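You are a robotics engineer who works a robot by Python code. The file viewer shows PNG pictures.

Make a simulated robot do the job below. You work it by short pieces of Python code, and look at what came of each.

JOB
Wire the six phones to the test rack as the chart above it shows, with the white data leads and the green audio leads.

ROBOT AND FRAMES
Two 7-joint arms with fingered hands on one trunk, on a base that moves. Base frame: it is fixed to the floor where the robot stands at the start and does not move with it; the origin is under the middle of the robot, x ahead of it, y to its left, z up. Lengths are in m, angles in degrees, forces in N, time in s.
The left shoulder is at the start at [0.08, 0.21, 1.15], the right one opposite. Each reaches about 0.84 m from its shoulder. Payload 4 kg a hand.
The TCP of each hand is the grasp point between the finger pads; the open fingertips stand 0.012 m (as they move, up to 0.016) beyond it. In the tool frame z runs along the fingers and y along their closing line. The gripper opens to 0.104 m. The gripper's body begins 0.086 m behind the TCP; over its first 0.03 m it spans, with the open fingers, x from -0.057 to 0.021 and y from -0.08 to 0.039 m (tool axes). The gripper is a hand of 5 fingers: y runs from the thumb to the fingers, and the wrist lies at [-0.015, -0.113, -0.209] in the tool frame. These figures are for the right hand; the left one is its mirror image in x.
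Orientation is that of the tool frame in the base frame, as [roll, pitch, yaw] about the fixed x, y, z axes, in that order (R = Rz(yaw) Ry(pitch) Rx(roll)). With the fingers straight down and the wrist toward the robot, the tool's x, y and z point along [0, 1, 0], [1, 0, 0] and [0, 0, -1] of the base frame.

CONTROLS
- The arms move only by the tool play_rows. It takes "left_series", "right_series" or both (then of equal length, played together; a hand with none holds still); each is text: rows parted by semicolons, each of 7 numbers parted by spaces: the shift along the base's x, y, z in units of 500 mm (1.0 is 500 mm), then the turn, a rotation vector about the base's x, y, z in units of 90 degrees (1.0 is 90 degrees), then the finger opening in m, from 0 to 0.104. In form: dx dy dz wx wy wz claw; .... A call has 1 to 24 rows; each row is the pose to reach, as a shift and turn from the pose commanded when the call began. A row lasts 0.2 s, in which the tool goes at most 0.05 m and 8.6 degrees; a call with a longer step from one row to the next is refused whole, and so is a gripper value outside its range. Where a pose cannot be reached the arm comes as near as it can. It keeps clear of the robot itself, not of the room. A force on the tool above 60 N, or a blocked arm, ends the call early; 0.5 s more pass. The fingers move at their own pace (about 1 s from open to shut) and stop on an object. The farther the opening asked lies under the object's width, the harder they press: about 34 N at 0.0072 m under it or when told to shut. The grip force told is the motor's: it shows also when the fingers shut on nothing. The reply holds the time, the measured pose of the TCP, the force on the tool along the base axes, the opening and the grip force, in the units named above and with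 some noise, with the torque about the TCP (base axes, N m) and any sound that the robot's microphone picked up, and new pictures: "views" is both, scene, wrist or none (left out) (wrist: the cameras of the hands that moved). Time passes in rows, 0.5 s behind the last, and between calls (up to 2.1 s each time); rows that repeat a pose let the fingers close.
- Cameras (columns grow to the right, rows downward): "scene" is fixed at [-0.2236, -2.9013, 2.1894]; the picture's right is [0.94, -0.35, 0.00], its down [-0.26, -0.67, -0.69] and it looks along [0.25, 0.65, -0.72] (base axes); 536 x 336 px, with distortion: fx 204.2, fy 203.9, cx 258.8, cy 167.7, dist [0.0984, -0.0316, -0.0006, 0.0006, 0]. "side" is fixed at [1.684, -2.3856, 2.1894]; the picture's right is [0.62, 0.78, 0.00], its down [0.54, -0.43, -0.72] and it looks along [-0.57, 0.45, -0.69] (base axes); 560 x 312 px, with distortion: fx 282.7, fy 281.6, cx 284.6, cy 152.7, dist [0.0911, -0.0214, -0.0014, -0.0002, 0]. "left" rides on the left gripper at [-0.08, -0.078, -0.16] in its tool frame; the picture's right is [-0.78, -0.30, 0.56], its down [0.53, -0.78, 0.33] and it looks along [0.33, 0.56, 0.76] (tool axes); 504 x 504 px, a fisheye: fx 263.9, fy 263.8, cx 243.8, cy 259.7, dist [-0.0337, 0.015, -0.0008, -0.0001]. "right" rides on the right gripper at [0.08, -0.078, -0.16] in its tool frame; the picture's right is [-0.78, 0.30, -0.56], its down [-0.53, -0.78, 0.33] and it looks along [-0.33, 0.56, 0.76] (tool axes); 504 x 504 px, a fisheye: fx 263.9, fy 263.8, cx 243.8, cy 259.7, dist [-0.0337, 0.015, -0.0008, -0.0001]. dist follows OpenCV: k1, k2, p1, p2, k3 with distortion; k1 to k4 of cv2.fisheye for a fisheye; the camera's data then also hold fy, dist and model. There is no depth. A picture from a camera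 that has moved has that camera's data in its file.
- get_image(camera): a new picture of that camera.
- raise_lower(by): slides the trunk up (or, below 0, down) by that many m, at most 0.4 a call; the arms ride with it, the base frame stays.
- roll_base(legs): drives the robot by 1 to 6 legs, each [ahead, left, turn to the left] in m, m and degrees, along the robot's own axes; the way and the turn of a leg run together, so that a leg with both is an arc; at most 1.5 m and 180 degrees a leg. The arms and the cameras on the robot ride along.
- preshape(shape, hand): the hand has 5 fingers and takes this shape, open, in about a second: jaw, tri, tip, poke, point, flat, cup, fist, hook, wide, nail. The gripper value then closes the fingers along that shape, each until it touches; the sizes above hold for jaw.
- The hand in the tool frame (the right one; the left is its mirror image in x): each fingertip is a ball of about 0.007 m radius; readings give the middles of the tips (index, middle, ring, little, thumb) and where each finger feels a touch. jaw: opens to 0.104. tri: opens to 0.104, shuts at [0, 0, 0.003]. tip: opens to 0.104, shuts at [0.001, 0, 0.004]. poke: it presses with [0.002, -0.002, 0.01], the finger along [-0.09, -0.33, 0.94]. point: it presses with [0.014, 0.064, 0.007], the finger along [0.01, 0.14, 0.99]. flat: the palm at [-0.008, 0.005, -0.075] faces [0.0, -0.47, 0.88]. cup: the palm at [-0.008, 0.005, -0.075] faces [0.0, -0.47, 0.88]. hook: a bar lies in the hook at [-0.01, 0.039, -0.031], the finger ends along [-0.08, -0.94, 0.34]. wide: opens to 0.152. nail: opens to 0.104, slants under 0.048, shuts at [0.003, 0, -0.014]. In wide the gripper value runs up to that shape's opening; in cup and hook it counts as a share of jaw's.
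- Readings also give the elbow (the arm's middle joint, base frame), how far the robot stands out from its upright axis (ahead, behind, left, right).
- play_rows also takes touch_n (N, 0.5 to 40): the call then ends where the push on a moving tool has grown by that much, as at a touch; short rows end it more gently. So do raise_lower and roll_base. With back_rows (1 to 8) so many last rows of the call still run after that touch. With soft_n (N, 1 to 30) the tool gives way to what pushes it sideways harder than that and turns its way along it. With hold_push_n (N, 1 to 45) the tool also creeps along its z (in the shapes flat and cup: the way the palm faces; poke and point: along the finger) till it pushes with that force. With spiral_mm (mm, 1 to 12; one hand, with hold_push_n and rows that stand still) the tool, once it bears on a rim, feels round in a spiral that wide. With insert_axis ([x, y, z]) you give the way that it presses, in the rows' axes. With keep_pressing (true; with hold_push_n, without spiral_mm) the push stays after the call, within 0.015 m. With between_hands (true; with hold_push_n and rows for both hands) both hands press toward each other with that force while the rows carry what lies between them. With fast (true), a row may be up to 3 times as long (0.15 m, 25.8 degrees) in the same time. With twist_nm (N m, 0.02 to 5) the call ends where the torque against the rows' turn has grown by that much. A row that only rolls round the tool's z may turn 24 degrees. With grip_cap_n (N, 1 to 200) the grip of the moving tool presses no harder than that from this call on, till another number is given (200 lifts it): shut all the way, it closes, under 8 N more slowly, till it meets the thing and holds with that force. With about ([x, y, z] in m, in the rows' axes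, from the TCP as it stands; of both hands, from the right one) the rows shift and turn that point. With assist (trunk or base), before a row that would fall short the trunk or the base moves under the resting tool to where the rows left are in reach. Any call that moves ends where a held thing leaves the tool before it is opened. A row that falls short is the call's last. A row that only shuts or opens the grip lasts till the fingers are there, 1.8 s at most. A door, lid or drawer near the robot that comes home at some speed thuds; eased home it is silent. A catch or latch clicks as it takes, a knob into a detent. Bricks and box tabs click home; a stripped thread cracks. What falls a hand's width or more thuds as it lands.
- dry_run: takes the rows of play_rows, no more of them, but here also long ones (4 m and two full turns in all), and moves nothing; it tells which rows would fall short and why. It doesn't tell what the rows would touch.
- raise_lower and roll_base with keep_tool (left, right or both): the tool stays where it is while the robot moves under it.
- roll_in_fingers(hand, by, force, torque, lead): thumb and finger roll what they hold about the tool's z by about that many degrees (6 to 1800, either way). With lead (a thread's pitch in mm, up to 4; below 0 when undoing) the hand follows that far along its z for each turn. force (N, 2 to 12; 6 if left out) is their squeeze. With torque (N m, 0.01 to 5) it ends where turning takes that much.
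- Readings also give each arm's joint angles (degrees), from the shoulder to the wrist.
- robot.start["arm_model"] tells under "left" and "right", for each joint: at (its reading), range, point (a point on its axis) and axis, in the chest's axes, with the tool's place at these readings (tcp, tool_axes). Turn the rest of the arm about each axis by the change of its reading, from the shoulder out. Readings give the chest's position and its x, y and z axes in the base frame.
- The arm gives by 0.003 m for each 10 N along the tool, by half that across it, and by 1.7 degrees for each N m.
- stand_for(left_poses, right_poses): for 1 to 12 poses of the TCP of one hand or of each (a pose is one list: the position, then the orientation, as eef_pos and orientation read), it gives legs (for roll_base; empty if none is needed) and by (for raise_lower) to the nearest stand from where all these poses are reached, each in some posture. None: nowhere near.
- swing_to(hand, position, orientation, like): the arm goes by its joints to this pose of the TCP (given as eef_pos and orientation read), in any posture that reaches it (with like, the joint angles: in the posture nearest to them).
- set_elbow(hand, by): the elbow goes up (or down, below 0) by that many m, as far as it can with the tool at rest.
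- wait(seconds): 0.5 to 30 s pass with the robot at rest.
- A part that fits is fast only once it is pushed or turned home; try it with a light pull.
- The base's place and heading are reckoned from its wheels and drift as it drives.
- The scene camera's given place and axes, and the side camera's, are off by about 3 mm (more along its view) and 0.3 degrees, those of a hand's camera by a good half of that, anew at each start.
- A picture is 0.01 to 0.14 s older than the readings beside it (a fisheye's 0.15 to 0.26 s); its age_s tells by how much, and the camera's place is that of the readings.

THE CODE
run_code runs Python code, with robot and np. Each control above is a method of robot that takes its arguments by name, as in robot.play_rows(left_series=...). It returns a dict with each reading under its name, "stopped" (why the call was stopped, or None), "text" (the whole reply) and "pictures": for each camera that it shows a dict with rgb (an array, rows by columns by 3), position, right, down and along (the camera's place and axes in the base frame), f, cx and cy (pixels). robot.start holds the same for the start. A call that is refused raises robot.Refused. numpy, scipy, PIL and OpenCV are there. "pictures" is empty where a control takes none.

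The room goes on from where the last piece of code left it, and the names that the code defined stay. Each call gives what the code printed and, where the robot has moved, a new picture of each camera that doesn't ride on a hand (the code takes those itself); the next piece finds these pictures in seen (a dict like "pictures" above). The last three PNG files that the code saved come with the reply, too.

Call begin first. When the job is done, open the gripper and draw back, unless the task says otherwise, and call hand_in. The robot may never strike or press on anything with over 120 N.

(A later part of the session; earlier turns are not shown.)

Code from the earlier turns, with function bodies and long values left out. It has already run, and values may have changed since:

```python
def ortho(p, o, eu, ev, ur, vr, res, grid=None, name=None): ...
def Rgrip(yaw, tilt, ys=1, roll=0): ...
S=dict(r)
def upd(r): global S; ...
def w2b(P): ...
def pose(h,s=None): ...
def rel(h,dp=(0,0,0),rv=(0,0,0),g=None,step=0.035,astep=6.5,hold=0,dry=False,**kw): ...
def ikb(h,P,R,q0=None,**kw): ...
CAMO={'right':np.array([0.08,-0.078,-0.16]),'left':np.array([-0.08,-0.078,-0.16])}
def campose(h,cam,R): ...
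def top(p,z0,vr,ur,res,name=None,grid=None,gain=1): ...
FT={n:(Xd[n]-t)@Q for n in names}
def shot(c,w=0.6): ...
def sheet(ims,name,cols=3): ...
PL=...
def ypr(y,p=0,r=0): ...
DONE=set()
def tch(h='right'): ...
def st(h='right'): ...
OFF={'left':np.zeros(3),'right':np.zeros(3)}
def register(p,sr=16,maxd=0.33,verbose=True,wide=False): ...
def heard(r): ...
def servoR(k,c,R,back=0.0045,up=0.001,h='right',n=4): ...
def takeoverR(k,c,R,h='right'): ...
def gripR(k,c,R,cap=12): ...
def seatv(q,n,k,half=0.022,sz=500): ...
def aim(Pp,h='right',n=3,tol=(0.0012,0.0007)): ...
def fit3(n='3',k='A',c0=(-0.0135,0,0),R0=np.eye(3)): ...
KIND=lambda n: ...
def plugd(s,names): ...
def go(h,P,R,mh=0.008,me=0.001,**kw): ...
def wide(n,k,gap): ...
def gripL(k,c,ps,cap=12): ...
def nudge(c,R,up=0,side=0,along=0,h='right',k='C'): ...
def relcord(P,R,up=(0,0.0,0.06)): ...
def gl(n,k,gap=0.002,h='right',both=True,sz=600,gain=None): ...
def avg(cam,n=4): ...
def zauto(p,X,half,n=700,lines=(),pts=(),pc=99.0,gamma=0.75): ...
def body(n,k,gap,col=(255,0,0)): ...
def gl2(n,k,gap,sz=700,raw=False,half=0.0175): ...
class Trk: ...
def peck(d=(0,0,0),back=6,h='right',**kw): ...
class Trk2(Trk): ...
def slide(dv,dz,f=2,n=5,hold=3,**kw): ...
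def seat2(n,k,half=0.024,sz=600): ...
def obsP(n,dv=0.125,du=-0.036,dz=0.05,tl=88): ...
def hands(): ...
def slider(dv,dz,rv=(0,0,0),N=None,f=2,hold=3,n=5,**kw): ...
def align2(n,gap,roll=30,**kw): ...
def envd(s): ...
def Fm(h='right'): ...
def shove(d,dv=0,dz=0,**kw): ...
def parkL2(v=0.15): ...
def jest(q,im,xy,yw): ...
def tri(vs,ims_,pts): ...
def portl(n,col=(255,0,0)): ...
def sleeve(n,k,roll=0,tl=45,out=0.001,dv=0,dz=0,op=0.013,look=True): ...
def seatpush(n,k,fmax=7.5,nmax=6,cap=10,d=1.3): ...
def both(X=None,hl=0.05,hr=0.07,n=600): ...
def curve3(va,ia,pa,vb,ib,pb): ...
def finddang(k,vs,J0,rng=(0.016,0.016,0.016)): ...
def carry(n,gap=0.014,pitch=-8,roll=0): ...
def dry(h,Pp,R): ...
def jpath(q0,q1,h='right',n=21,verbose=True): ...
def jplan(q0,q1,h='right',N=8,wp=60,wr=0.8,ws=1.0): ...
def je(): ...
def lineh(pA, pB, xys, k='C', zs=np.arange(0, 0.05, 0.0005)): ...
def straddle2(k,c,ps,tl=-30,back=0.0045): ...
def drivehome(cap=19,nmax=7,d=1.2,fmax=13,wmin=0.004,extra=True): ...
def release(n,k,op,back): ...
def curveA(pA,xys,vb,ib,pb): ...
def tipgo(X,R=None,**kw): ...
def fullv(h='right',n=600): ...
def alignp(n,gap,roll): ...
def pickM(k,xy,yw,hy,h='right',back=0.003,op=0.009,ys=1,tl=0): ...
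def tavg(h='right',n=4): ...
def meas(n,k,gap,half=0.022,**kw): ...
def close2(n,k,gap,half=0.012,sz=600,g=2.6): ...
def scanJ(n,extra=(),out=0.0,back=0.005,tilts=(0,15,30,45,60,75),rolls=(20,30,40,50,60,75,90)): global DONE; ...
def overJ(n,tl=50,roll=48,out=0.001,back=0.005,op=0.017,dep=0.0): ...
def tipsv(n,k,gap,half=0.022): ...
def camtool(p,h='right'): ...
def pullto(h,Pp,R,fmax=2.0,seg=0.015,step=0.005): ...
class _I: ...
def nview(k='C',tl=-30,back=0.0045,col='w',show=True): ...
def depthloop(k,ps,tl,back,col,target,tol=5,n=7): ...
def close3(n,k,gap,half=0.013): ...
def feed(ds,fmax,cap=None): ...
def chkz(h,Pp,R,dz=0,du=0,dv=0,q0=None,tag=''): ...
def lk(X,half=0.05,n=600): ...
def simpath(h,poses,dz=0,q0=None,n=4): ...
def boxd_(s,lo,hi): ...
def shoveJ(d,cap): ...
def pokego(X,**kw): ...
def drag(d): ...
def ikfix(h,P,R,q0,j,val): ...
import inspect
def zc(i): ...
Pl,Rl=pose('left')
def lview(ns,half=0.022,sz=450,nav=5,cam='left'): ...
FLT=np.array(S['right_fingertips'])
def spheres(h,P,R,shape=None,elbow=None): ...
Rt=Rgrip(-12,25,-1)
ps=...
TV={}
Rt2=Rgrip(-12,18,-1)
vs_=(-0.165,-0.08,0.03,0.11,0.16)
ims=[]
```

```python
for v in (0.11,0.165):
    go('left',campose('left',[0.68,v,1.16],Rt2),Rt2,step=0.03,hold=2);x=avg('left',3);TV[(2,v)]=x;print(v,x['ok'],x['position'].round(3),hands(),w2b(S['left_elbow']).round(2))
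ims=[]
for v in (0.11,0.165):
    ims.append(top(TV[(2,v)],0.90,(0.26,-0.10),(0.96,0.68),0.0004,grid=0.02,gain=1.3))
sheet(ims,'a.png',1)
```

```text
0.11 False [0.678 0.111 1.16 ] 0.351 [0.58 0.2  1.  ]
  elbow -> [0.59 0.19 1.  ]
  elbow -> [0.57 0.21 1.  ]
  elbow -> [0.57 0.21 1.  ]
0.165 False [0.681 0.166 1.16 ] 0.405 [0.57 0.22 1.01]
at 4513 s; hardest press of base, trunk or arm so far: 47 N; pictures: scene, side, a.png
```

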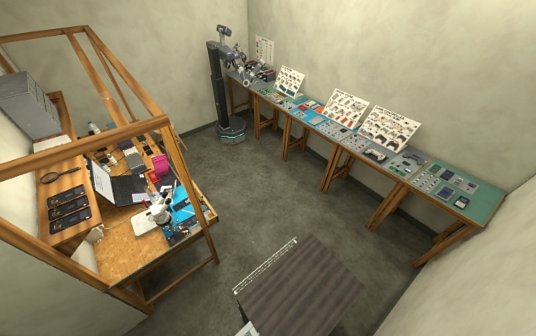

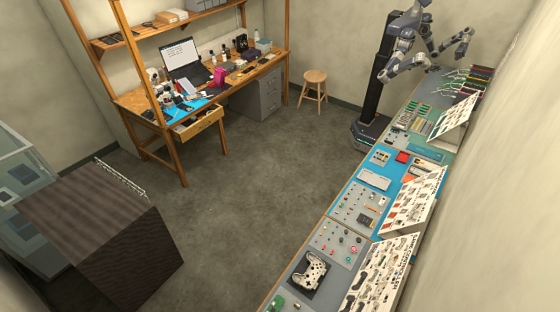

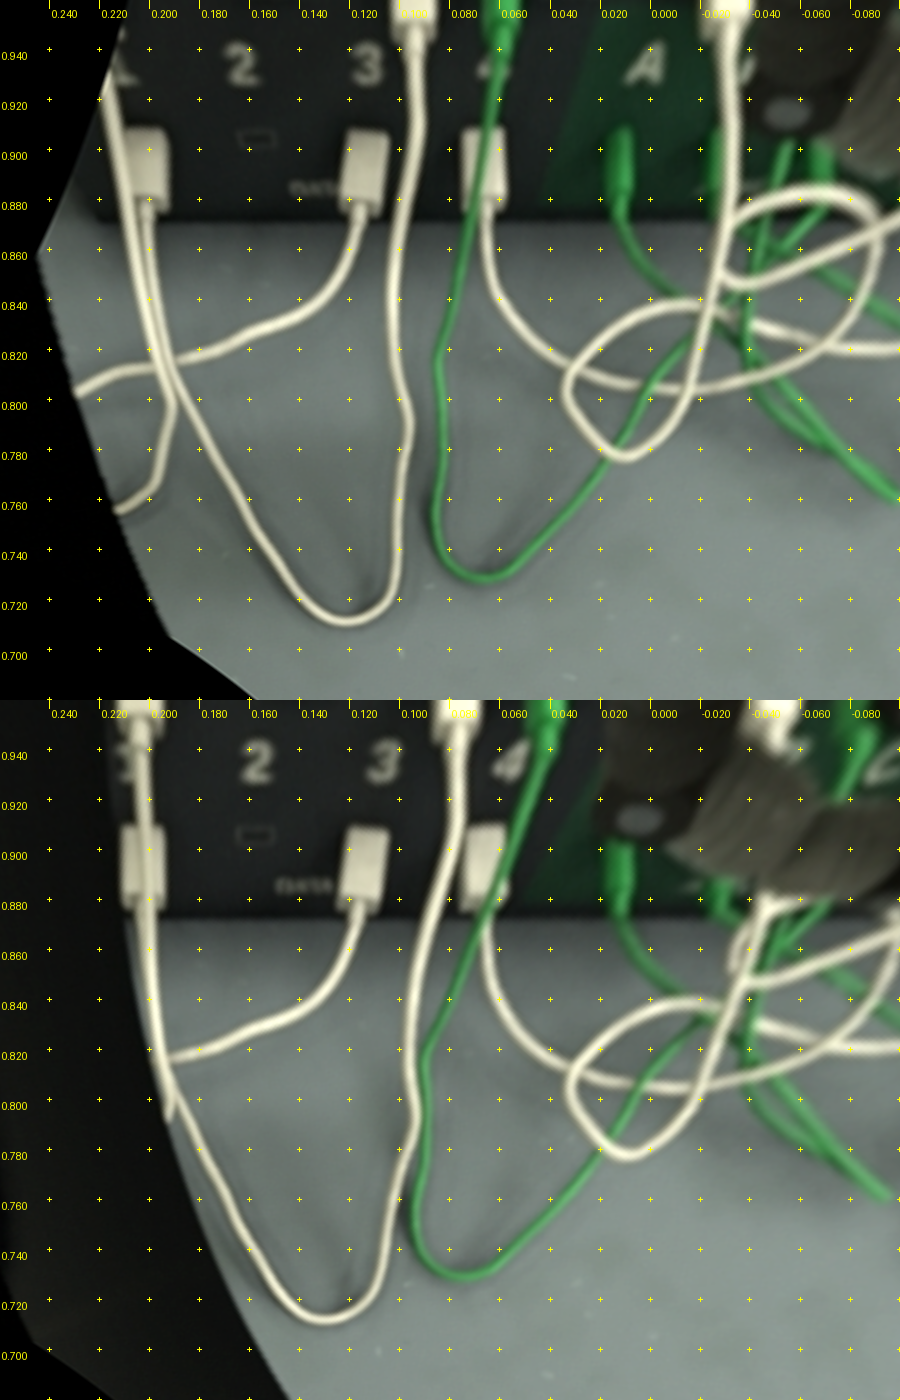

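```python
def Rflat(yaw,pitch,roll=0): return ypr(yaw)@ypr(0,0,roll)@Rgrip(0,90-pitch,1)@ypr(0,0,40.5)
MT=FLT[1].copy()
def corner(n,yw=0,gap=0.0,dv=-0.0098): 
    Q=ypr(yw);return FT[n]+Q@np.array([-PL['A']['L']-0.0068-gap,dv,0])
# rough cord lines (u,v,z) near the lanes
CO={'pink':[(0.878,-0.281,0.962),(0.84,-0.281,0.945),(0.80,-0.283,0.91),(0.78,-0.29,0.88),(0.73,-0.25,0.856)],
 'whiteC':[(0.878,-0.186,0.962),(0.84,-0.187,0.95),(0.79,-0.188,0.925),(0.765,-0.186,0.89)],
 'whiteJ':[(0.876,-0.213,0.962),(0.84,-0.205,0.952),(0.79,-0.187,0.94),(0.745,-0.22,0.925)],
 'greenJ':[(0.876,-0.118,0.962),(0.84,-0.115,0.945),(0.80,-0.113,0.915),(0.775,-0.16,0.885)],
 'D':[(0.876,-0.107,0.898),(0.82,-0.12,0.898),(0.78,-0.18,0.90),(0.76,-0.22,0.92)],
 'blueC':[(0.878,0.0995,0.962),(0.84,0.10,0.945),(0.80,0.10,0.91),(0.76,0.098,0.87)],
 'blueJ':[(0.876,0.073,0.962),(0.84,0.08,0.93),(0.81,0.085,0.89),(0.77,0.083,0.86)],
 'redC':[(0.878,0.195,0.962),(0.84,0.195,0.93),(0.81,0.19,0.89),(0.78,0.2,0.86)]}
def cordd(s):
    o={}
    for k_,c in CO.items():
        c=np.array(c);X=np.concatenate([a+(b-a)*np.linspace(0,1,12)[:,None] for a,b in zip(c[:-1],c[1:])])
        d=(np.linalg.norm(s[:,None,:3]-X[None],axis=2)-s[:,None,3]).min()-0.002
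        if d<0.02: o[k_]=round(float(d),3)
    return o
print(robot.start['arm_model']['right']['range'])
q0=np.array(S['right_joint angles'],float)
for n_,yw,opts in (('8',-4,[(15,35,0),(10,35,15),(20,35,10)]),('5',-4,[(-10,40,-10),(-10,40,-20),(-5,45,-25),(0,45,-30),(-15,40,-10)]),('3',-7,[(-15,40,-25),(-10,40,-30),(0,45,-40),(0,50,-45),(-20,40,-15)])):
    for o in opts:
        R=Rflat(*o);P=corner(n_,yw)-R@MT
        DONE.discard(n_)
        best=None
        for seed in (q0,[20,60,-60,70,60,-60,-60],[0,60,-30,60,60,-60,-100],[-20,60,-66,50,30,-40,-30]):
            q,e,m,pts=ikb('right',P,R,np.array(seed,float),it=80)
            if best is None or (e<0.002,m)>(best[1]<0.002,best[2]): best=(q,e,m,pts)
        q,e,m,pts=best;s=spheres('right',P,R,elbow=pts[3]);ev=envd(s);DONE.add(n_)
        print(n_,o,'e',round(e,3),'m',round(m),q.round(),'elb',pts[3].round(2),{k:round(float(v),3) for k,v in ev.items() if v<0.03},cordd(s))
```

```text
[[-107.0, 107.0], [-66.0, 124.0], [-147.0, 147.0], [2.0, 147.0], [-164.0, 164.0], [-115.0, 115.0], [-172.0, 172.0]]
8 (15, 35, 0) e 0.0 m 37 [  60.    5.  -47.  110.   26.  -62. -117.] elb [ 0.4  -0.35  0.93] {'rack': 0.016, 'table': 0.025, 'plugs': 0.021} {}
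8 (10, 35, 15) e 0.0 m 41 [  57.    4.  -39.  106.   34.  -64. -111.] elb [ 0.4  -0.34  0.93] {'rack': 0.015, 'table': 0.021} {}
8 (20, 35, 10) e 0.0 m 45 [  54.   11.  -36.  102.   42.  -68. -121.] elb [ 0.42 -0.37  0.93] {'rack': 0.015, 'table': 0.022, 'plugs': 0.03} {}
5 (-10, 40, -10) e 0.0 m 24 [-13.  17. -30. 102. -37. -91. -50.] elb [ 0.48 -0.33  0.94] {'rack': 0.015, 'table': 0.029, 'plugs': -0.0} {'whiteC': 0.001, 'whiteJ': 0.008, 'greenJ': 0.017, 'D': -0.004}
5 (-10, 40, -20) e 0.0 m 21 [-27.  20. -19.  97. -45. -94. -56.] elb [ 0.49 -0.3   0.94] {'rack': 0.014, 'plugs': 0.007} {'whiteC': 0.003, 'whiteJ': 0.012, 'greenJ': 0.018, 'D': -0.003}
5 (-5, 45, -25) e 0.0 m 18 [-28.  23. -16.  95. -44. -97. -65.] elb [ 0.5  -0.29  0.95] {'rack': 0.012, 'plugs': 0.012} {'whiteC': -0.001, 'whiteJ': 0.008, 'D': 0.005}
5 (0, 45, -30) e 0.0 m 20 [-25.  23. -21.  95. -44. -95. -70.] elb [ 0.5  -0.3   0.95] {'rack': 0.013, 'plugs': 0.017} {'whiteC': -0.006, 'whiteJ': 0.004, 'D': 0.009}
5 (-15, 40, -10) e 0.0 m 21 [-23.  18. -21.  99. -41. -94. -47.] elb [ 0.48 -0.31  0.94] {'rack': 0.015, 'table': 0.029, 'plugs': -0.0} {'whiteC': 0.003, 'whiteJ': 0.016, 'greenJ': 0.012, 'D': -0.007}
3 (-15, 40, -25) e 0.13 m 3 [-70.  79. -65.   5.  12. -87. -17.] elb [ 0.53 -0.06  1.16] {'rack': 0.013, 'plugs': 0.004} {'blueC': -0.003, 'blueJ': 0.017}
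3 (-10, 40, -30) e 0.115 m 3 [-70.  78. -66.   5.  10. -86. -23.] elb [ 0.53 -0.07  1.16] {'rack': 0.014, 'plugs': 0.009} {'blueC': -0.008, 'blueJ': 0.013}
3 (0, 45, -40) e 0.153 m 3 [-72.  79. -71.   5.  14. -85. -36.] elb [ 0.52 -0.06  1.17] {'rack': 0.013, 'plugs': 0.019} {'blueC': -0.006, 'blueJ': 0.011}
3 (0, 50, -45) e 0.279 m 3 [-82.  80. -78.   5.  24. -85. -45.] elb [ 0.47 -0.04  1.18] {'rack': 0.01, 'plugs': 0.024} {'blueC': -0.007, 'blueJ': 0.017}
3 (-20, 40, -15) e 0.021 m 3 [-63.  76. -61.   5.   9. -90.  -5.] elb [ 0.56 -0.08  1.15] {'rack': 0.014, 'table': 0.03, 'plugs': -0.003} {'blueC': -0.0}
at 4513 s; hardest press of base, trunk or arm so far: 47 N; pictures: none, as the robot has not moved
```

```python
PL8=Pl+[0.002,-0.435,0.005]
simpath('left',[(np.array([0.86,-0.06,1.07]),Rgrip(-12,40,-1)),(PL8+[-0.03,0.06,0.04],Rgrip(-12,62,-1)),(PL8,Rl)])
go('left',[0.86,-0.06,1.07],Rgrip(-12,40,-1),step=0.03)
go('left',PL8+[-0.03,0.06,0.04],Rgrip(-12,62,-1),step=0.03)
go('left',PL8,Rl,step=0.015,hold=1);print(hands(),w2b(S['left_elbow']))
R8=Rflat(17,35,10);T8=corner('8',-4)
pp=[(T8+[-0.06,-0.07,0.12]-R8@MT,R8),(T8+[-0.025,-0.02,0.02]-R8@MT,R8),(T8-R8@MT,R8)]
simpath('right',pp)
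```

```text
[ 0.86 -0.06  1.07] e 0.0 m 35 [ 45.  67. -68. 102.  81. -64. -67.] elb [0.6  0.29 1.11] {'wall': -0.045}
[ 1.012 -0.214  1.065] e 0.0 m 51 [ 11.  63. -59.  68.  63. -38. -83.] elb [0.67 0.15 1.09] {'wall': 0.023}
[ 1.042 -0.274  1.025] e 0.0 m 48 [ -4.  67. -61.  50.  51. -32. -87.] elb [0.69 0.08 1.11] {'wall': 0.018}
  elbow -> [0.57 0.22 1.01]
  elbow -> [0.58 0.2  1.  ]
  elbow -> [0.58 0.19 1.  ]
0.231 [0.6642 0.0489 1.0641]
[ 0.794 -0.481  1.024] e 0.0 m 18 [  75.   26.  -41.  117.   56.  -88. -108.] elb [ 0.42 -0.45  0.95] {}
[ 0.829 -0.431  0.924] e 0.0 m 29 [  55.    7.  -31.  109.   40.  -74. -121.] elb [ 0.41 -0.35  0.93] {}
[ 0.854 -0.411  0.904] e 0.0 m 39 [  52.    8.  -34.  104.   38.  -66. -119.] elb [ 0.41 -0.36  0.93] {'rack': 0.015, 'table': 0.022, 'plugs': -0.001}
at 4524 s; hardest press of base, trunk or arm so far: 47 N; pictures: scene, side
```

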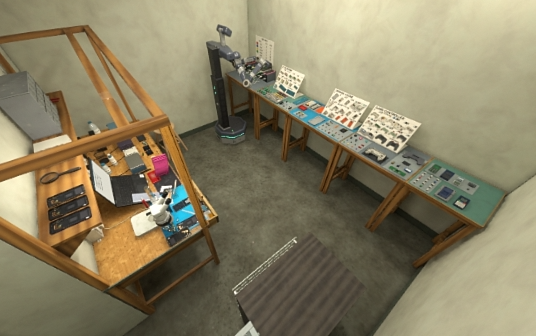

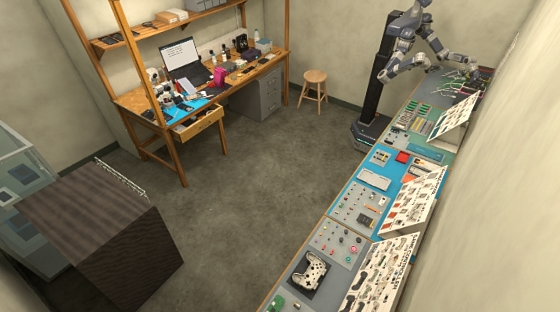

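```python
go('right',*pp[0],step=0.03,hold=1);print(S['right_joint angles'],w2b(S['right_elbow']),hands())
go('right',*pp[1],step=0.015,hold=2);st();print(S['right_fingertips'],S['right_joint angles'],hands())
def fview(n_,half=0.035,h='right'):
    xl=avg('left',3);xr=avg('right',3);xh=xr if h=='right' else xl;P_,R_=xh['tool'];T=P_+np.array(S[h+'_fingertips'])@R_.T
    print('  reg',xl['ok'],xr['ok'],'mid tip - socket',((T[1]-FT[n_])*1e3).round(1),'OFF',OFF[h].round(4))
    for x in (xl,xr): ims.append(zauto(x,FT[n_]+[-0.025,0,0],half,700,lines=body(n_,'A',-PL['A']['l'],(0,255,255)),pts=list(T)))
    fview.x=(xl,xr);return T[1]
ims=[];T=fview('8',0.05);sheet(ims,'a.png',2)
```

```text
[91.1, 36.0, -62.5, 117.9, 63.6, -77.3, -101.5] [ 0.3816 -0.4978  0.9815] 0.131
  p [ 0.8314 -0.4308  0.9247] F [-0.1  0.2 -0.5] w 0.0962 gf 0.0 tips [0.0106, 0.0956, -0.0242] [0.04, 0.0558, -0.047] touch None
[[0.0106, 0.0956, -0.0242], [-0.0102, 0.1058, -0.0199], [-0.0334, 0.0984, -0.0248], [-0.0544, 0.0753, -0.0359], [0.04, 0.0558, -0.047]] [93.0, 18.1, -76.7, 110.1, 46.0, -64.7, -111.0] 0.107
  reg True False mid tip - socket [-57.2 -26.6  20.3] OFF [-0.0006  0.0014 -0.0006]
at 4528 s; hardest press of base, trunk or arm so far: 47 N; pictures: scene, side, a.png
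```

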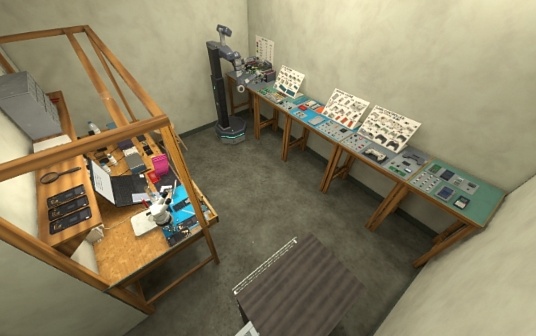

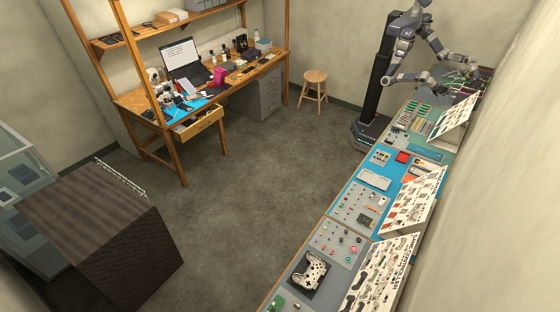

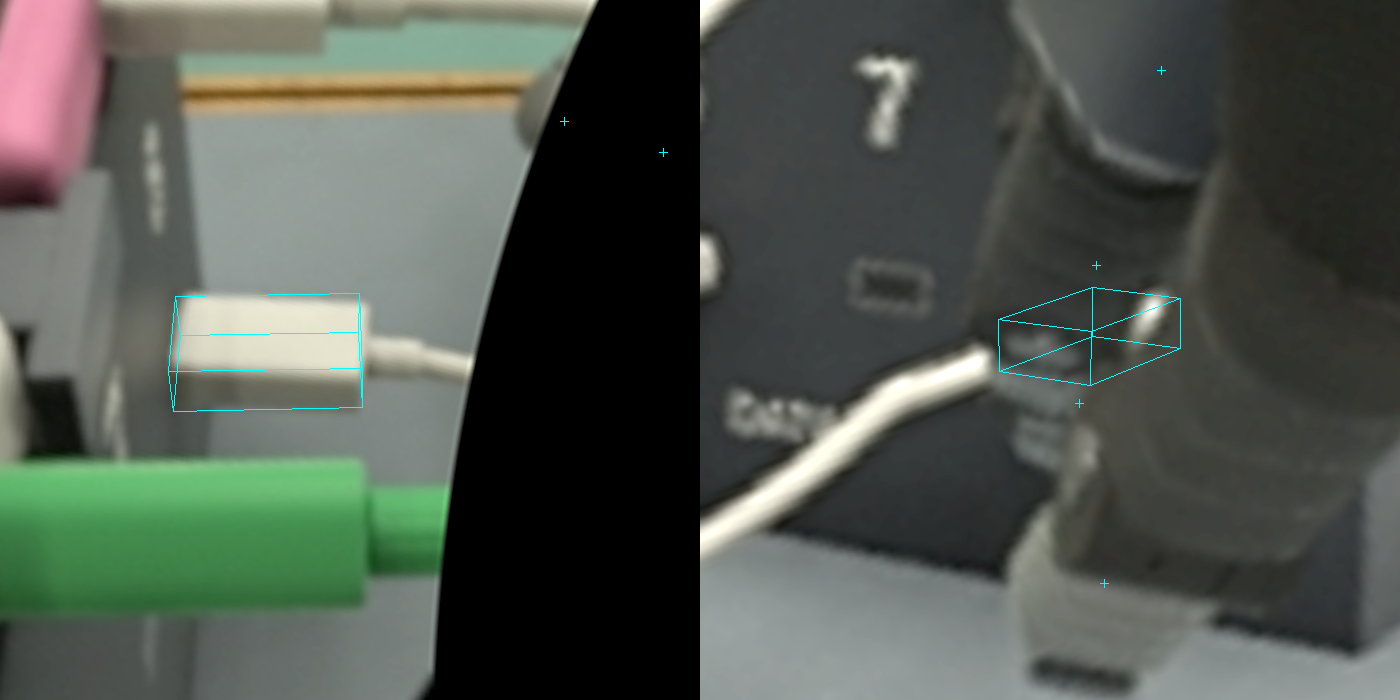

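```python
MT=np.array(S['right_fingertips'][1]);FLT=np.array(S['right_fingertips'])
Rl2=Rgrip(-32,68,-1,16);cam=pose('left')[0]+pose('left')[1]@CAMO['left']+[-0.008,0,0.003]
simpath('left',[(campose('left',cam,Rl2),Rl2)])
go('left',campose('left',cam,Rl2),Rl2,step=0.015,hold=1);print(hands(),w2b(S['left_elbow']))
p=shot('right');q=register(p,maxd=0.45);print(q['ok'],q['y'].round(4),q['position'].round(3))
ims=[];T=fview('8',0.05)
ims.append(zauto(q,FT['7']+[0,0.02,0.03],0.08,700,pts=[FT[k_] for k_ in FT]));sheet(ims,'a.png',2)
print(list(FT))
```

```text
[ 0.989 -0.322  1.025] e 0.0 m 49 [  -5.   65.  -57.   52.   77.  -39. -120.] elb [0.68 0.08 1.09] {'wall': 0.026}
0.068 [0.662  0.0524 1.0607]
reg right 3 0 dTCP mm [ 0.4  0.3 -0.3] drot [-0.02 -0.01 -0.01] med 0.41
True [ 0.0004  0.0004 -0.0003 -0.0004 -0.0001 -0.0002] [ 0.64  -0.449  0.966]
  reg True False mid tip - socket [-57.5 -26.8  21.4] OFF [-0.0001  0.0009 -0.0005]
['L5', 'L6', 'L7', 'L8', '5', '6', '7', '8', 'whiteC', 'whiteJ', 'pinkC', 'pinkJ', 'LA', 'LB', 'LC', 'LD', 'A', 'B', 'C', 'D', 'yellowC', 'yellowJ', 'greenC', 'greenJ', 'L1', 'L2', 'L3', 'L4', '1', '2', '3', '4', 'redC', 'redJ', 'blueC', 'blueJ']
at 4531 s; hardest press of base, trunk or arm so far: 47 N; pictures: scene, side, a.png
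```

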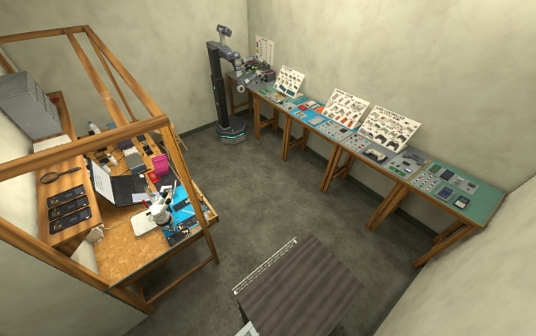

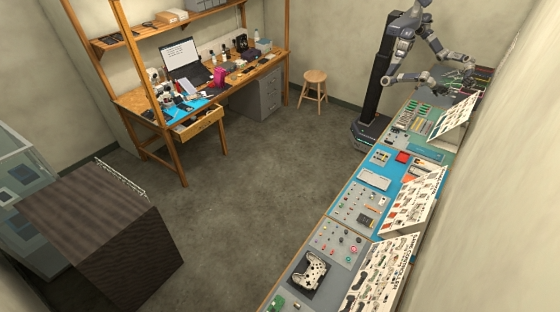

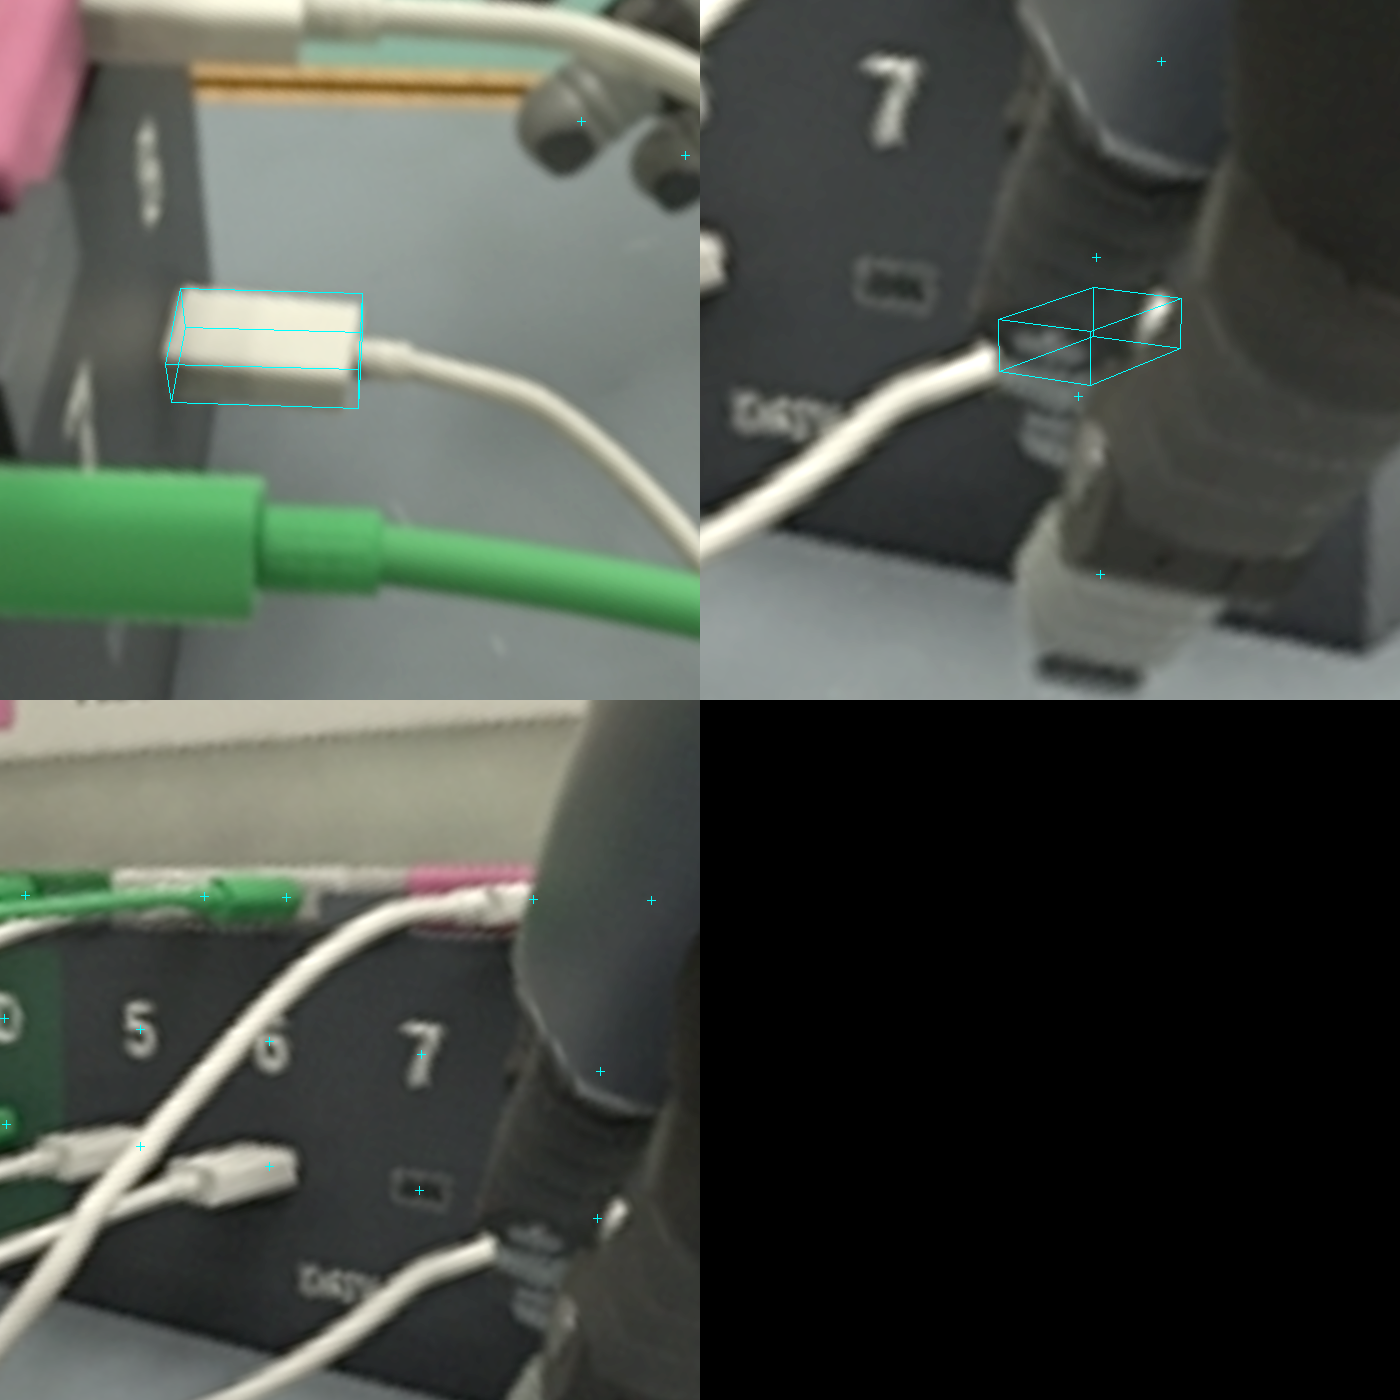

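```python
_reg0=register
def avg(cam,n=4):
    p=shot(cam,0.5);acc=p['rgb'].astype(np.float32)
    for i in range(n-1): acc+=robot.get_image(camera=cam)['pictures'][cam]['rgb']
    p=dict(p);p['rgb']=np.clip(acc/n+0.5,0,255).astype(np.uint8);return register(p,verbose=False,maxd=0.45 if S[cam+'_shape']=='flat' else 0.33)
tgt=corner('8',-4,gap=0.007)
d=tgt-T;print(d)
rel('right',[0,d[1]*0.6,d[2]],step=0.005,hold=1);st()
rel('right',[d[0],d[1]*0.4,0],step=0.003,hold=2);st()
ims=[];T=fview('8',0.03);print(((tgt-T)*1e3).round(1));sheet(ims,'a.png',2)
```

```text
[ 0.0166  0.0199 -0.0214]
  p [ 0.8327 -0.4198  0.9032] F [-0.1 -0.5 -0.5] w 0.0962 gf 0.0 tips [0.0106, 0.0956, -0.0242] [0.04, 0.0558, -0.047] touch None
  p [ 0.8456 -0.4118  0.903 ] F [0.4 0.2 0.4] w 0.0962 gf 0.1 tips [0.0106, 0.0956, -0.0242] [0.04, 0.0558, -0.047] touch None
  reg True True mid tip - socket [-42.   -7.4  -1.9] OFF [ 0.0003  0.001  -0.0006]
[1.1 0.5 1.9]
at 4535 s; hardest press of base, trunk or arm so far: 47 N; pictures: scene, side, a.png
```

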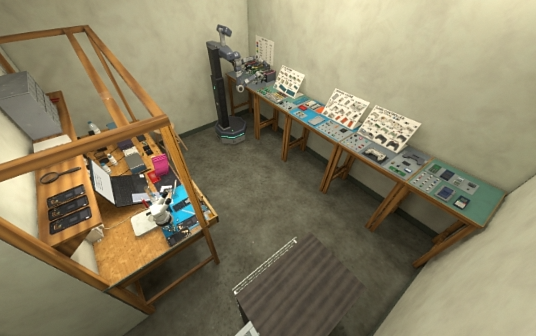

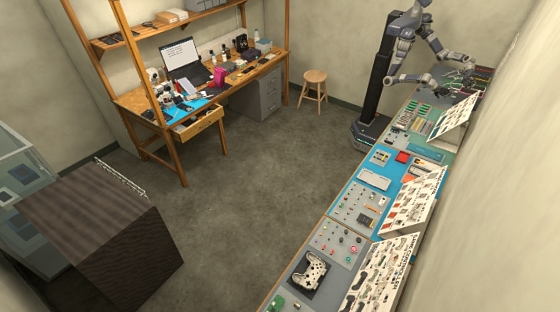

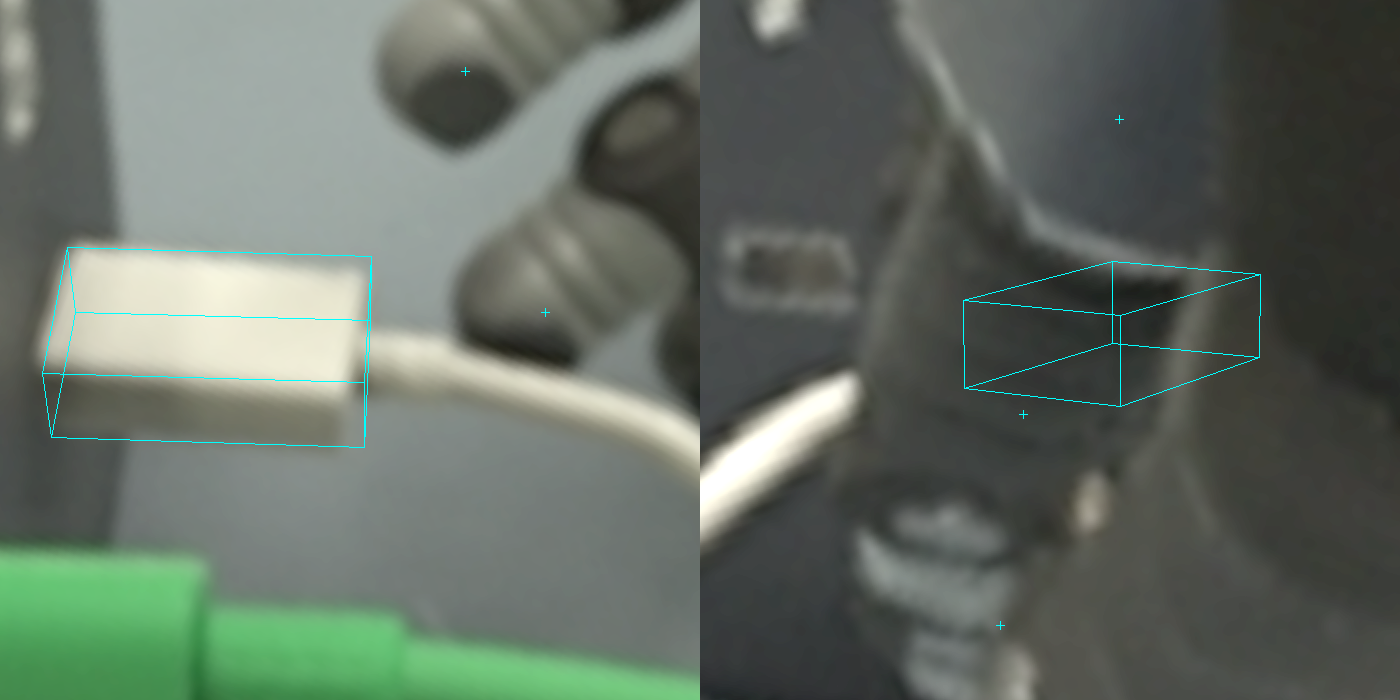

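```python
def midc(i=1,h='right'):
    R=pose(h)[1];t=tch(h)[i] if tch(h) else None
    return None if t is None else ((R@(np.array(t)-np.array(S[h+'_fingertips'][i])))*1e3).round(1)
rel('right',[0.004,-0.0005,0.0015],step=0.002,hold=2);st()
for i in range(6):
    r=shove(1.2);print('     ',midc(),S['right_fingertips'][1])
    if Fm()[0]<-1.8 or np.abs(Fm()[1:]).max()>1.5 or r['stopped']: break
ims=[];T=fview('8',0.03);sheet(ims,'a.png',2)
```

```text
p [ 0.8507 -0.4114  0.9044] F [-0.3  0.1  0.3] w 0.0962 gf 0.1 tips [0.0106, 0.0956, -0.0242] [0.04, 0.0558, -0.047] touch None
  shove 1.2 F [-0.2  0.4 -0.2] w 0.0962 gf 0.1  []
      None [-0.0102, 0.1058, -0.0199]
  shove 1.2 F [ 0.3  0.2 -0.1] w 0.0962 gf 0.0  []
      None [-0.0102, 0.1058, -0.0199]
  shove 1.2 F [-0.3  0.1  0.1] w 0.0962 gf 0.0  []
      None [-0.0102, 0.1058, -0.0199]
  shove 1.2 F [-0.9  0.2  0.3] w 0.0962 gf 0.2  [[-0.0136, 0.1093, -0.0163]]
      [ 5.6  1.9 -0.2] [-0.0104, 0.106, -0.02]
  shove 1.2 F [-1.2 -0.6 -0.1] w 0.0962 gf 0.0  [[-0.0139, 0.1093, -0.0153]]
      [ 6.   1.  -0.5] [-0.0107, 0.1066, -0.0198]
  shove 1.2 F [-2.8 -1.1 -0.4] w 0.0962 gf 0.0  [[-0.0126, 0.1091, -0.0168]]
      [ 4.5  1.7 -0.4] [-0.0102, 0.1062, -0.0199]
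  reg True True mid tip - socket [-30.5  -6.3  -0.2] OFF [ 0.0007  0.0012 -0.0002]
at 4545 s; hardest press of base, trunk or arm so far: 47 N; pictures: scene, side, a.png
```

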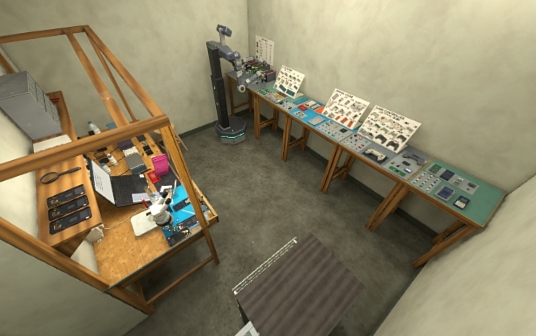

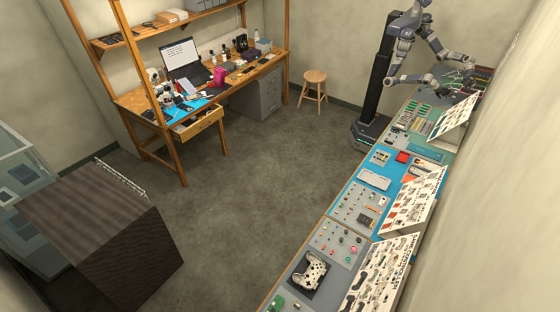

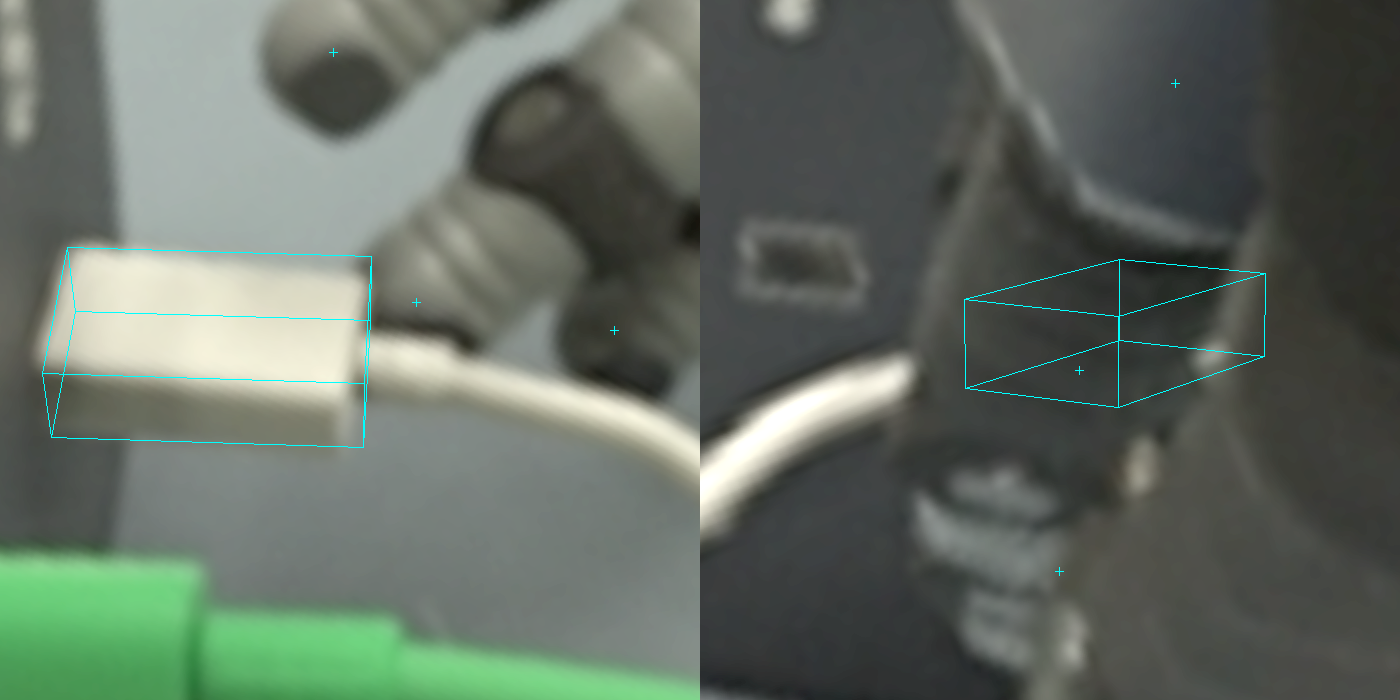

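```python
for i in range(5):
    F=Fm()
    r=shove(0.8 if F[0]>-6 else 0,-0.8,float(np.clip(F[2]*0.25,-0.4,0.4)) if abs(F[2])>0.8 else 0);print('     ',midc(),S['right_fingertips'][1],pose('right')[0].round(4))
    if Fm()[0]<-8.5 or np.abs(Fm()[1:]).max()>3 or r['stopped'] or midc() is None: break
    if i==2: ims=[];fview('8',0.03)
T=fview('8',0.03);sheet(ims[-4::2],'a.png',2)
```

```text
shove 0.8 F [-3.5 -0.5 -0.7] w 0.0962 gf 0.0  [[-0.0141, 0.1096, -0.0171]]
      [4.9 2.2 1. ] [-0.0103, 0.1065, -0.0195] [ 0.8573 -0.4118  0.9044]
  shove 0.8 F [-4.9 -0.6  0.2] w 0.0962 gf 0.1  [[-0.0127, 0.1098, -0.017]]
      [ 5.1  2.4 -0.8] [-0.0102, 0.1061, -0.0205] [ 0.857  -0.4118  0.9053]
  shove 0.8 F [-5.  -1.1 -0.3] w 0.0962 gf 0.0  [[-0.0144, 0.1122, -0.0178]]
      [6.1 3.6 0.9] [-0.0099, 0.1075, -0.0207] [ 0.8576 -0.4127  0.9044]
  reg True True mid tip - socket [-31.3  -6.8   0.7] OFF [0.0011 0.0012 0.0002]
  shove 0.8 F [-6.9 -0.4  0.2] w 0.0962 gf 0.0  [[-0.0134, 0.1117, -0.0175]]
      [5.4 4.  0.2] [-0.0098, 0.1067, -0.0202] [ 0.8589 -0.4147  0.9046]
  shove 0 F [-6.9 -0.8  0. ] w 0.0962 gf 0.1  [[-0.014, 0.1121, -0.017]]
      [4.5 6.1 0.2] [-0.0109, 0.1053, -0.0183] [ 0.8587 -0.4151  0.9045]
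  reg True True mid tip - socket [-29.9  -9.    0.2] OFF [0.0013 0.0011 0.    ]
at 4553 s; hardest press of base, trunk or arm so far: 47 N; pictures: scene, side, a.png
```

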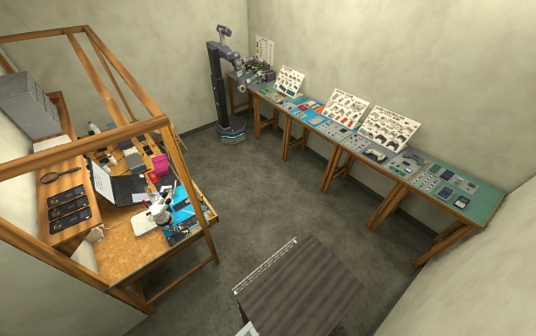

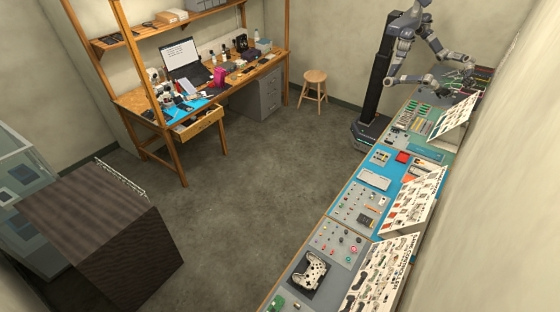

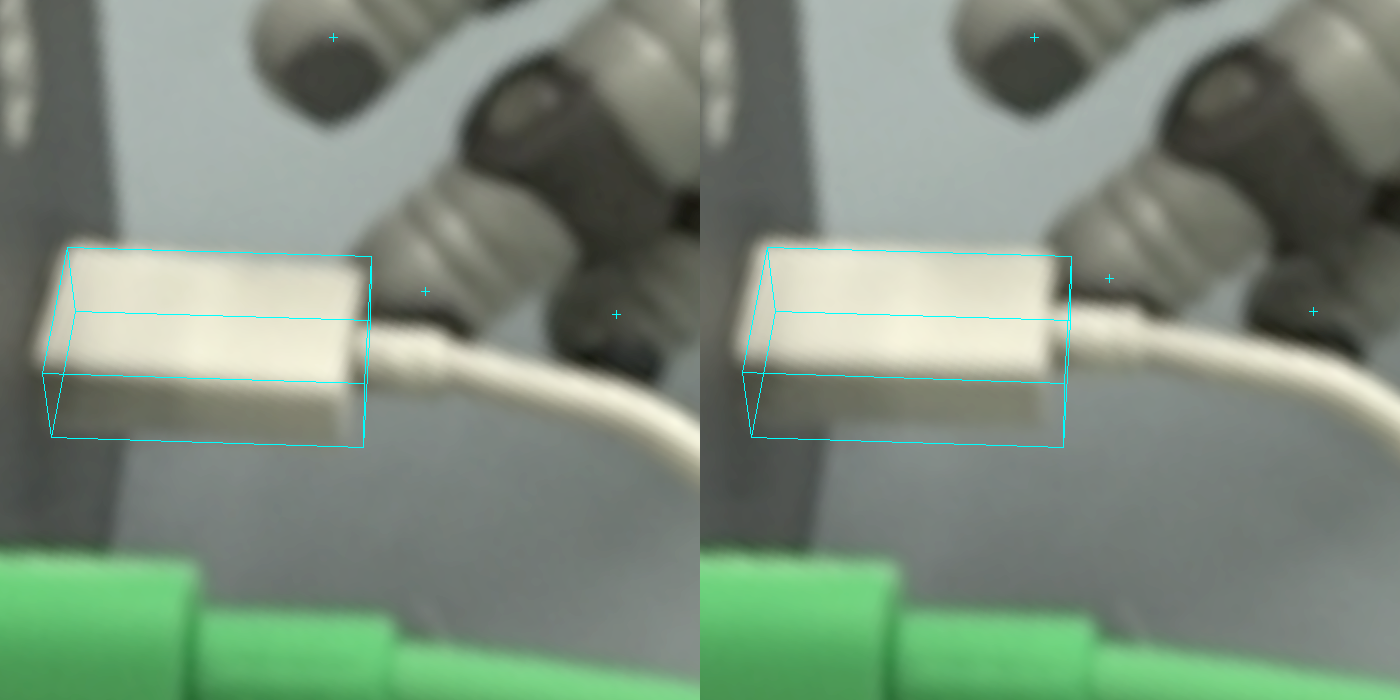

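```python
r=rel('right',[-0.006,0,0],step=0.001,hold=2);st();print(r['stopped'])
r=rel('right',[-0.01,-0.006,0.002],step=0.003,hold=2);st();print(r['stopped'])
upd(robot.wait(seconds=3))
ims=[];T=fview('8',0.03);sheet(ims[:1],'a.png',1)
```

```text
p [ 0.8547 -0.4146  0.9041] F [-2.1  0.3  0.1] w 0.0962 gf 0.0 tips [0.0106, 0.0956, -0.0242] [0.04, 0.0558, -0.047] touch [None, [-0.0154, 0.11, -0.0151], None, None, None]
None
  p [ 0.8433 -0.4212  0.9072] F [-0.4 -0.2 -0.2] w 0.0962 gf 0.0 tips [0.0106, 0.0956, -0.0242] [0.04, 0.0558, -0.047] touch None
None
  reg True True mid tip - socket [-42.  -17.9   1.9] OFF [ 0.0013  0.0011 -0.0005]
at 4560 s; hardest press of base, trunk or arm so far: 47 N; pictures: scene, side, a.png
```

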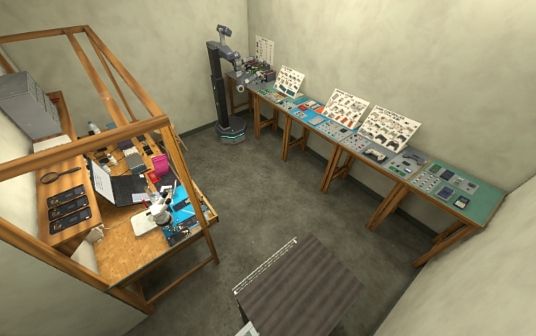

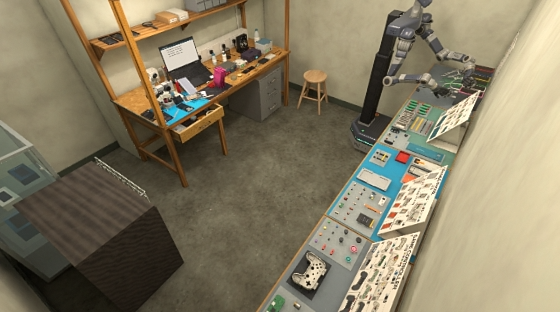

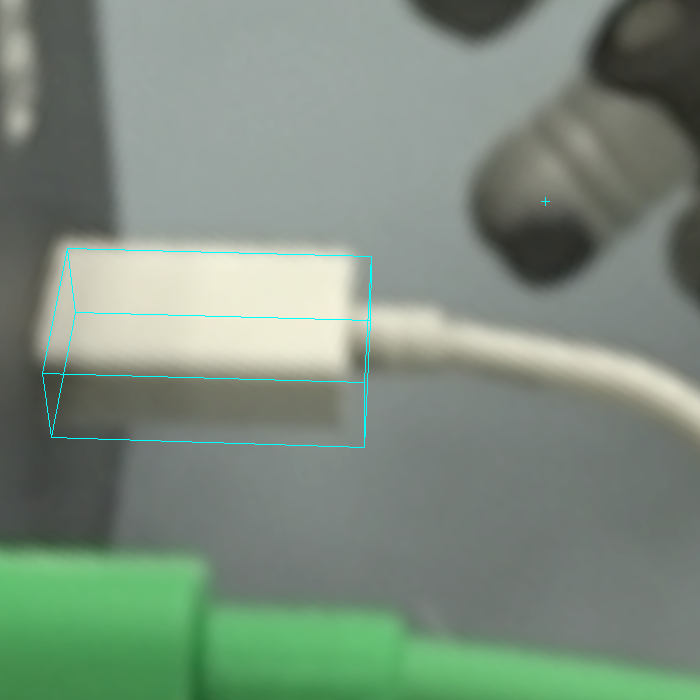

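```python
CO['whiteC']=[(0.878,-0.186,0.961),(0.853,-0.187,0.954),(0.812,-0.189,0.945),(0.783,-0.19,0.935),(0.781,-0.188,0.895),(0.76,-0.175,0.86)]
CO['whiteJ']=[(0.876,-0.213,0.962),(0.836,-0.206,0.956),(0.787,-0.185,0.96),(0.759,-0.2,0.952),(0.735,-0.232,0.94)]
CO['greenJ']=[(0.876,-0.118,0.962),(0.85,-0.118,0.958),(0.82,-0.113,0.932),(0.809,-0.1135,0.903),(0.785,-0.165,0.865)]
CO['D']=[(0.876,-0.107,0.898),(0.86,-0.11,0.9),(0.82,-0.122,0.902),(0.798,-0.14,0.905),(0.778,-0.19,0.905),(0.75,-0.217,0.935)]
CO['B']=[(0.83,-0.115,0.895),(0.818,-0.149,0.885),(0.795,-0.19,0.875)]
def cordall(s,keys):
    o=9
    for k_ in keys:
        c=np.array(CO[k_]);X=np.concatenate([a+(b-a)*np.linspace(0,1,8)[:,None] for a,b in zip(c[:-1],c[1:])])
        o=min(o,(np.linalg.norm(s[:,None,:3]-X[None],axis=2)-s[:,None,3]).min()-0.002)
    return o
res_=[];DONE.discard('5')
for yw in (-20,-15,-10,-5,0,5):
    for pt in (40,45,50,55,60):
        for ro in (-10,-20,-30,-40):
            R=Rflat(yw,pt,ro);P=corner('5',-4)+[0.003,0,0]-R@MT;s=spheres('right',P,R);ev=envd(s)
            tips=P+FLT@R.T;c=cordall(s,['whiteC','whiteJ','greenJ','D','B'])
            res_.append((min(c,ev['plugs'],ev['rack']),yw,pt,ro,c,ev['plugs'],ev['rack']))
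res_.sort(reverse=True)
for r_ in res_[:12]:
    R=Rflat(*r_[1:4]);P=corner('5',-4)-R@MT;best=None
    for seed in (S['right_joint angles'],[20,60,-60,70,60,-60,-60],[-25,23,-21,95,-44,-95,-70]):
        q,e,m,pts=ikb('right',P,R,np.array(seed,float),it=80)
        if best is None or (e<0.002,m)>(best[1]<0.002,best[2]): best=(q,e,m,pts)
    print(np.round(r_,3),'e',round(best[1],3),'m',round(best[2]),best[0].round(),best[3][3].round(2))
DONE.add('5')
```

```text
[  0.006 -10.     50.    -20.      0.006   0.006   0.006] e 0.0 m 23 [-59.  30.  28.  92. -55. -92. -71.] [ 0.47 -0.21  0.96]
[  0.006  -5.     50.    -30.      0.008   0.016   0.006] e 0.0 m 24 [-61.  31.  27.  88. -61. -91. -77.] [ 0.47 -0.21  0.96]
[  0.005   0.     50.    -40.      0.005   0.008   0.007] e 0.0 m 24 [-60.  30.  22.  85. -66. -91. -81.] [ 0.47 -0.21  0.96]
[  0.005  -5.     45.    -30.      0.005   0.017   0.009] e 0.0 m 24 [-55.  25.  16.  92. -58. -91. -73.] [ 0.47 -0.24  0.95]
[  0.004 -10.     50.    -30.      0.007   0.015   0.004] e 0.0 m 24 [-66.  36.  34.  84. -68. -91. -74.] [ 0.47 -0.18  0.98]
[  0.004  -5.     45.    -40.      0.004   0.009   0.009] e 0.0 m 24 [-61.  29.  20.  84. -68. -91. -75.] [ 0.47 -0.22  0.96]
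[  0.004 -15.     50.    -20.      0.004   0.005   0.006] e 0.0 m 23 [-65.  34.  35.  89. -62. -92. -68.] [ 0.47 -0.19  0.97]
[  0.003 -15.     50.    -30.      0.005   0.013   0.003] e 0.0 m 24 [-69.  40.  41.  80. -75. -91. -70.] [ 0.46 -0.16  0.99]
[  0.003   0.     45.    -40.      0.003   0.01    0.01 ] e 0.0 m 25 [-54.  25.  12.  89. -62. -90. -78.] [ 0.47 -0.24  0.95]
[  0.003   5.     55.    -40.      0.003   0.007   0.004] e 0.0 m 24 [-60.  33.  24.  85. -65. -91. -87.] [ 0.48 -0.2   0.97]
[  0.003 -10.     45.    -30.      0.003   0.016   0.008] e 0.0 m 24 [-61.  29.  24.  88. -64. -91. -70.] [ 0.46 -0.21  0.96]
[  0.002 -20.     50.    -20.      0.002   0.003   0.006] e 0.0 m 24 [-69.  39.  42.  85. -69. -91. -65.] [ 0.46 -0.16  0.99]
at 4560 s; hardest press of base, trunk or arm so far: 47 N; pictures: none, as the robot has not moved
```

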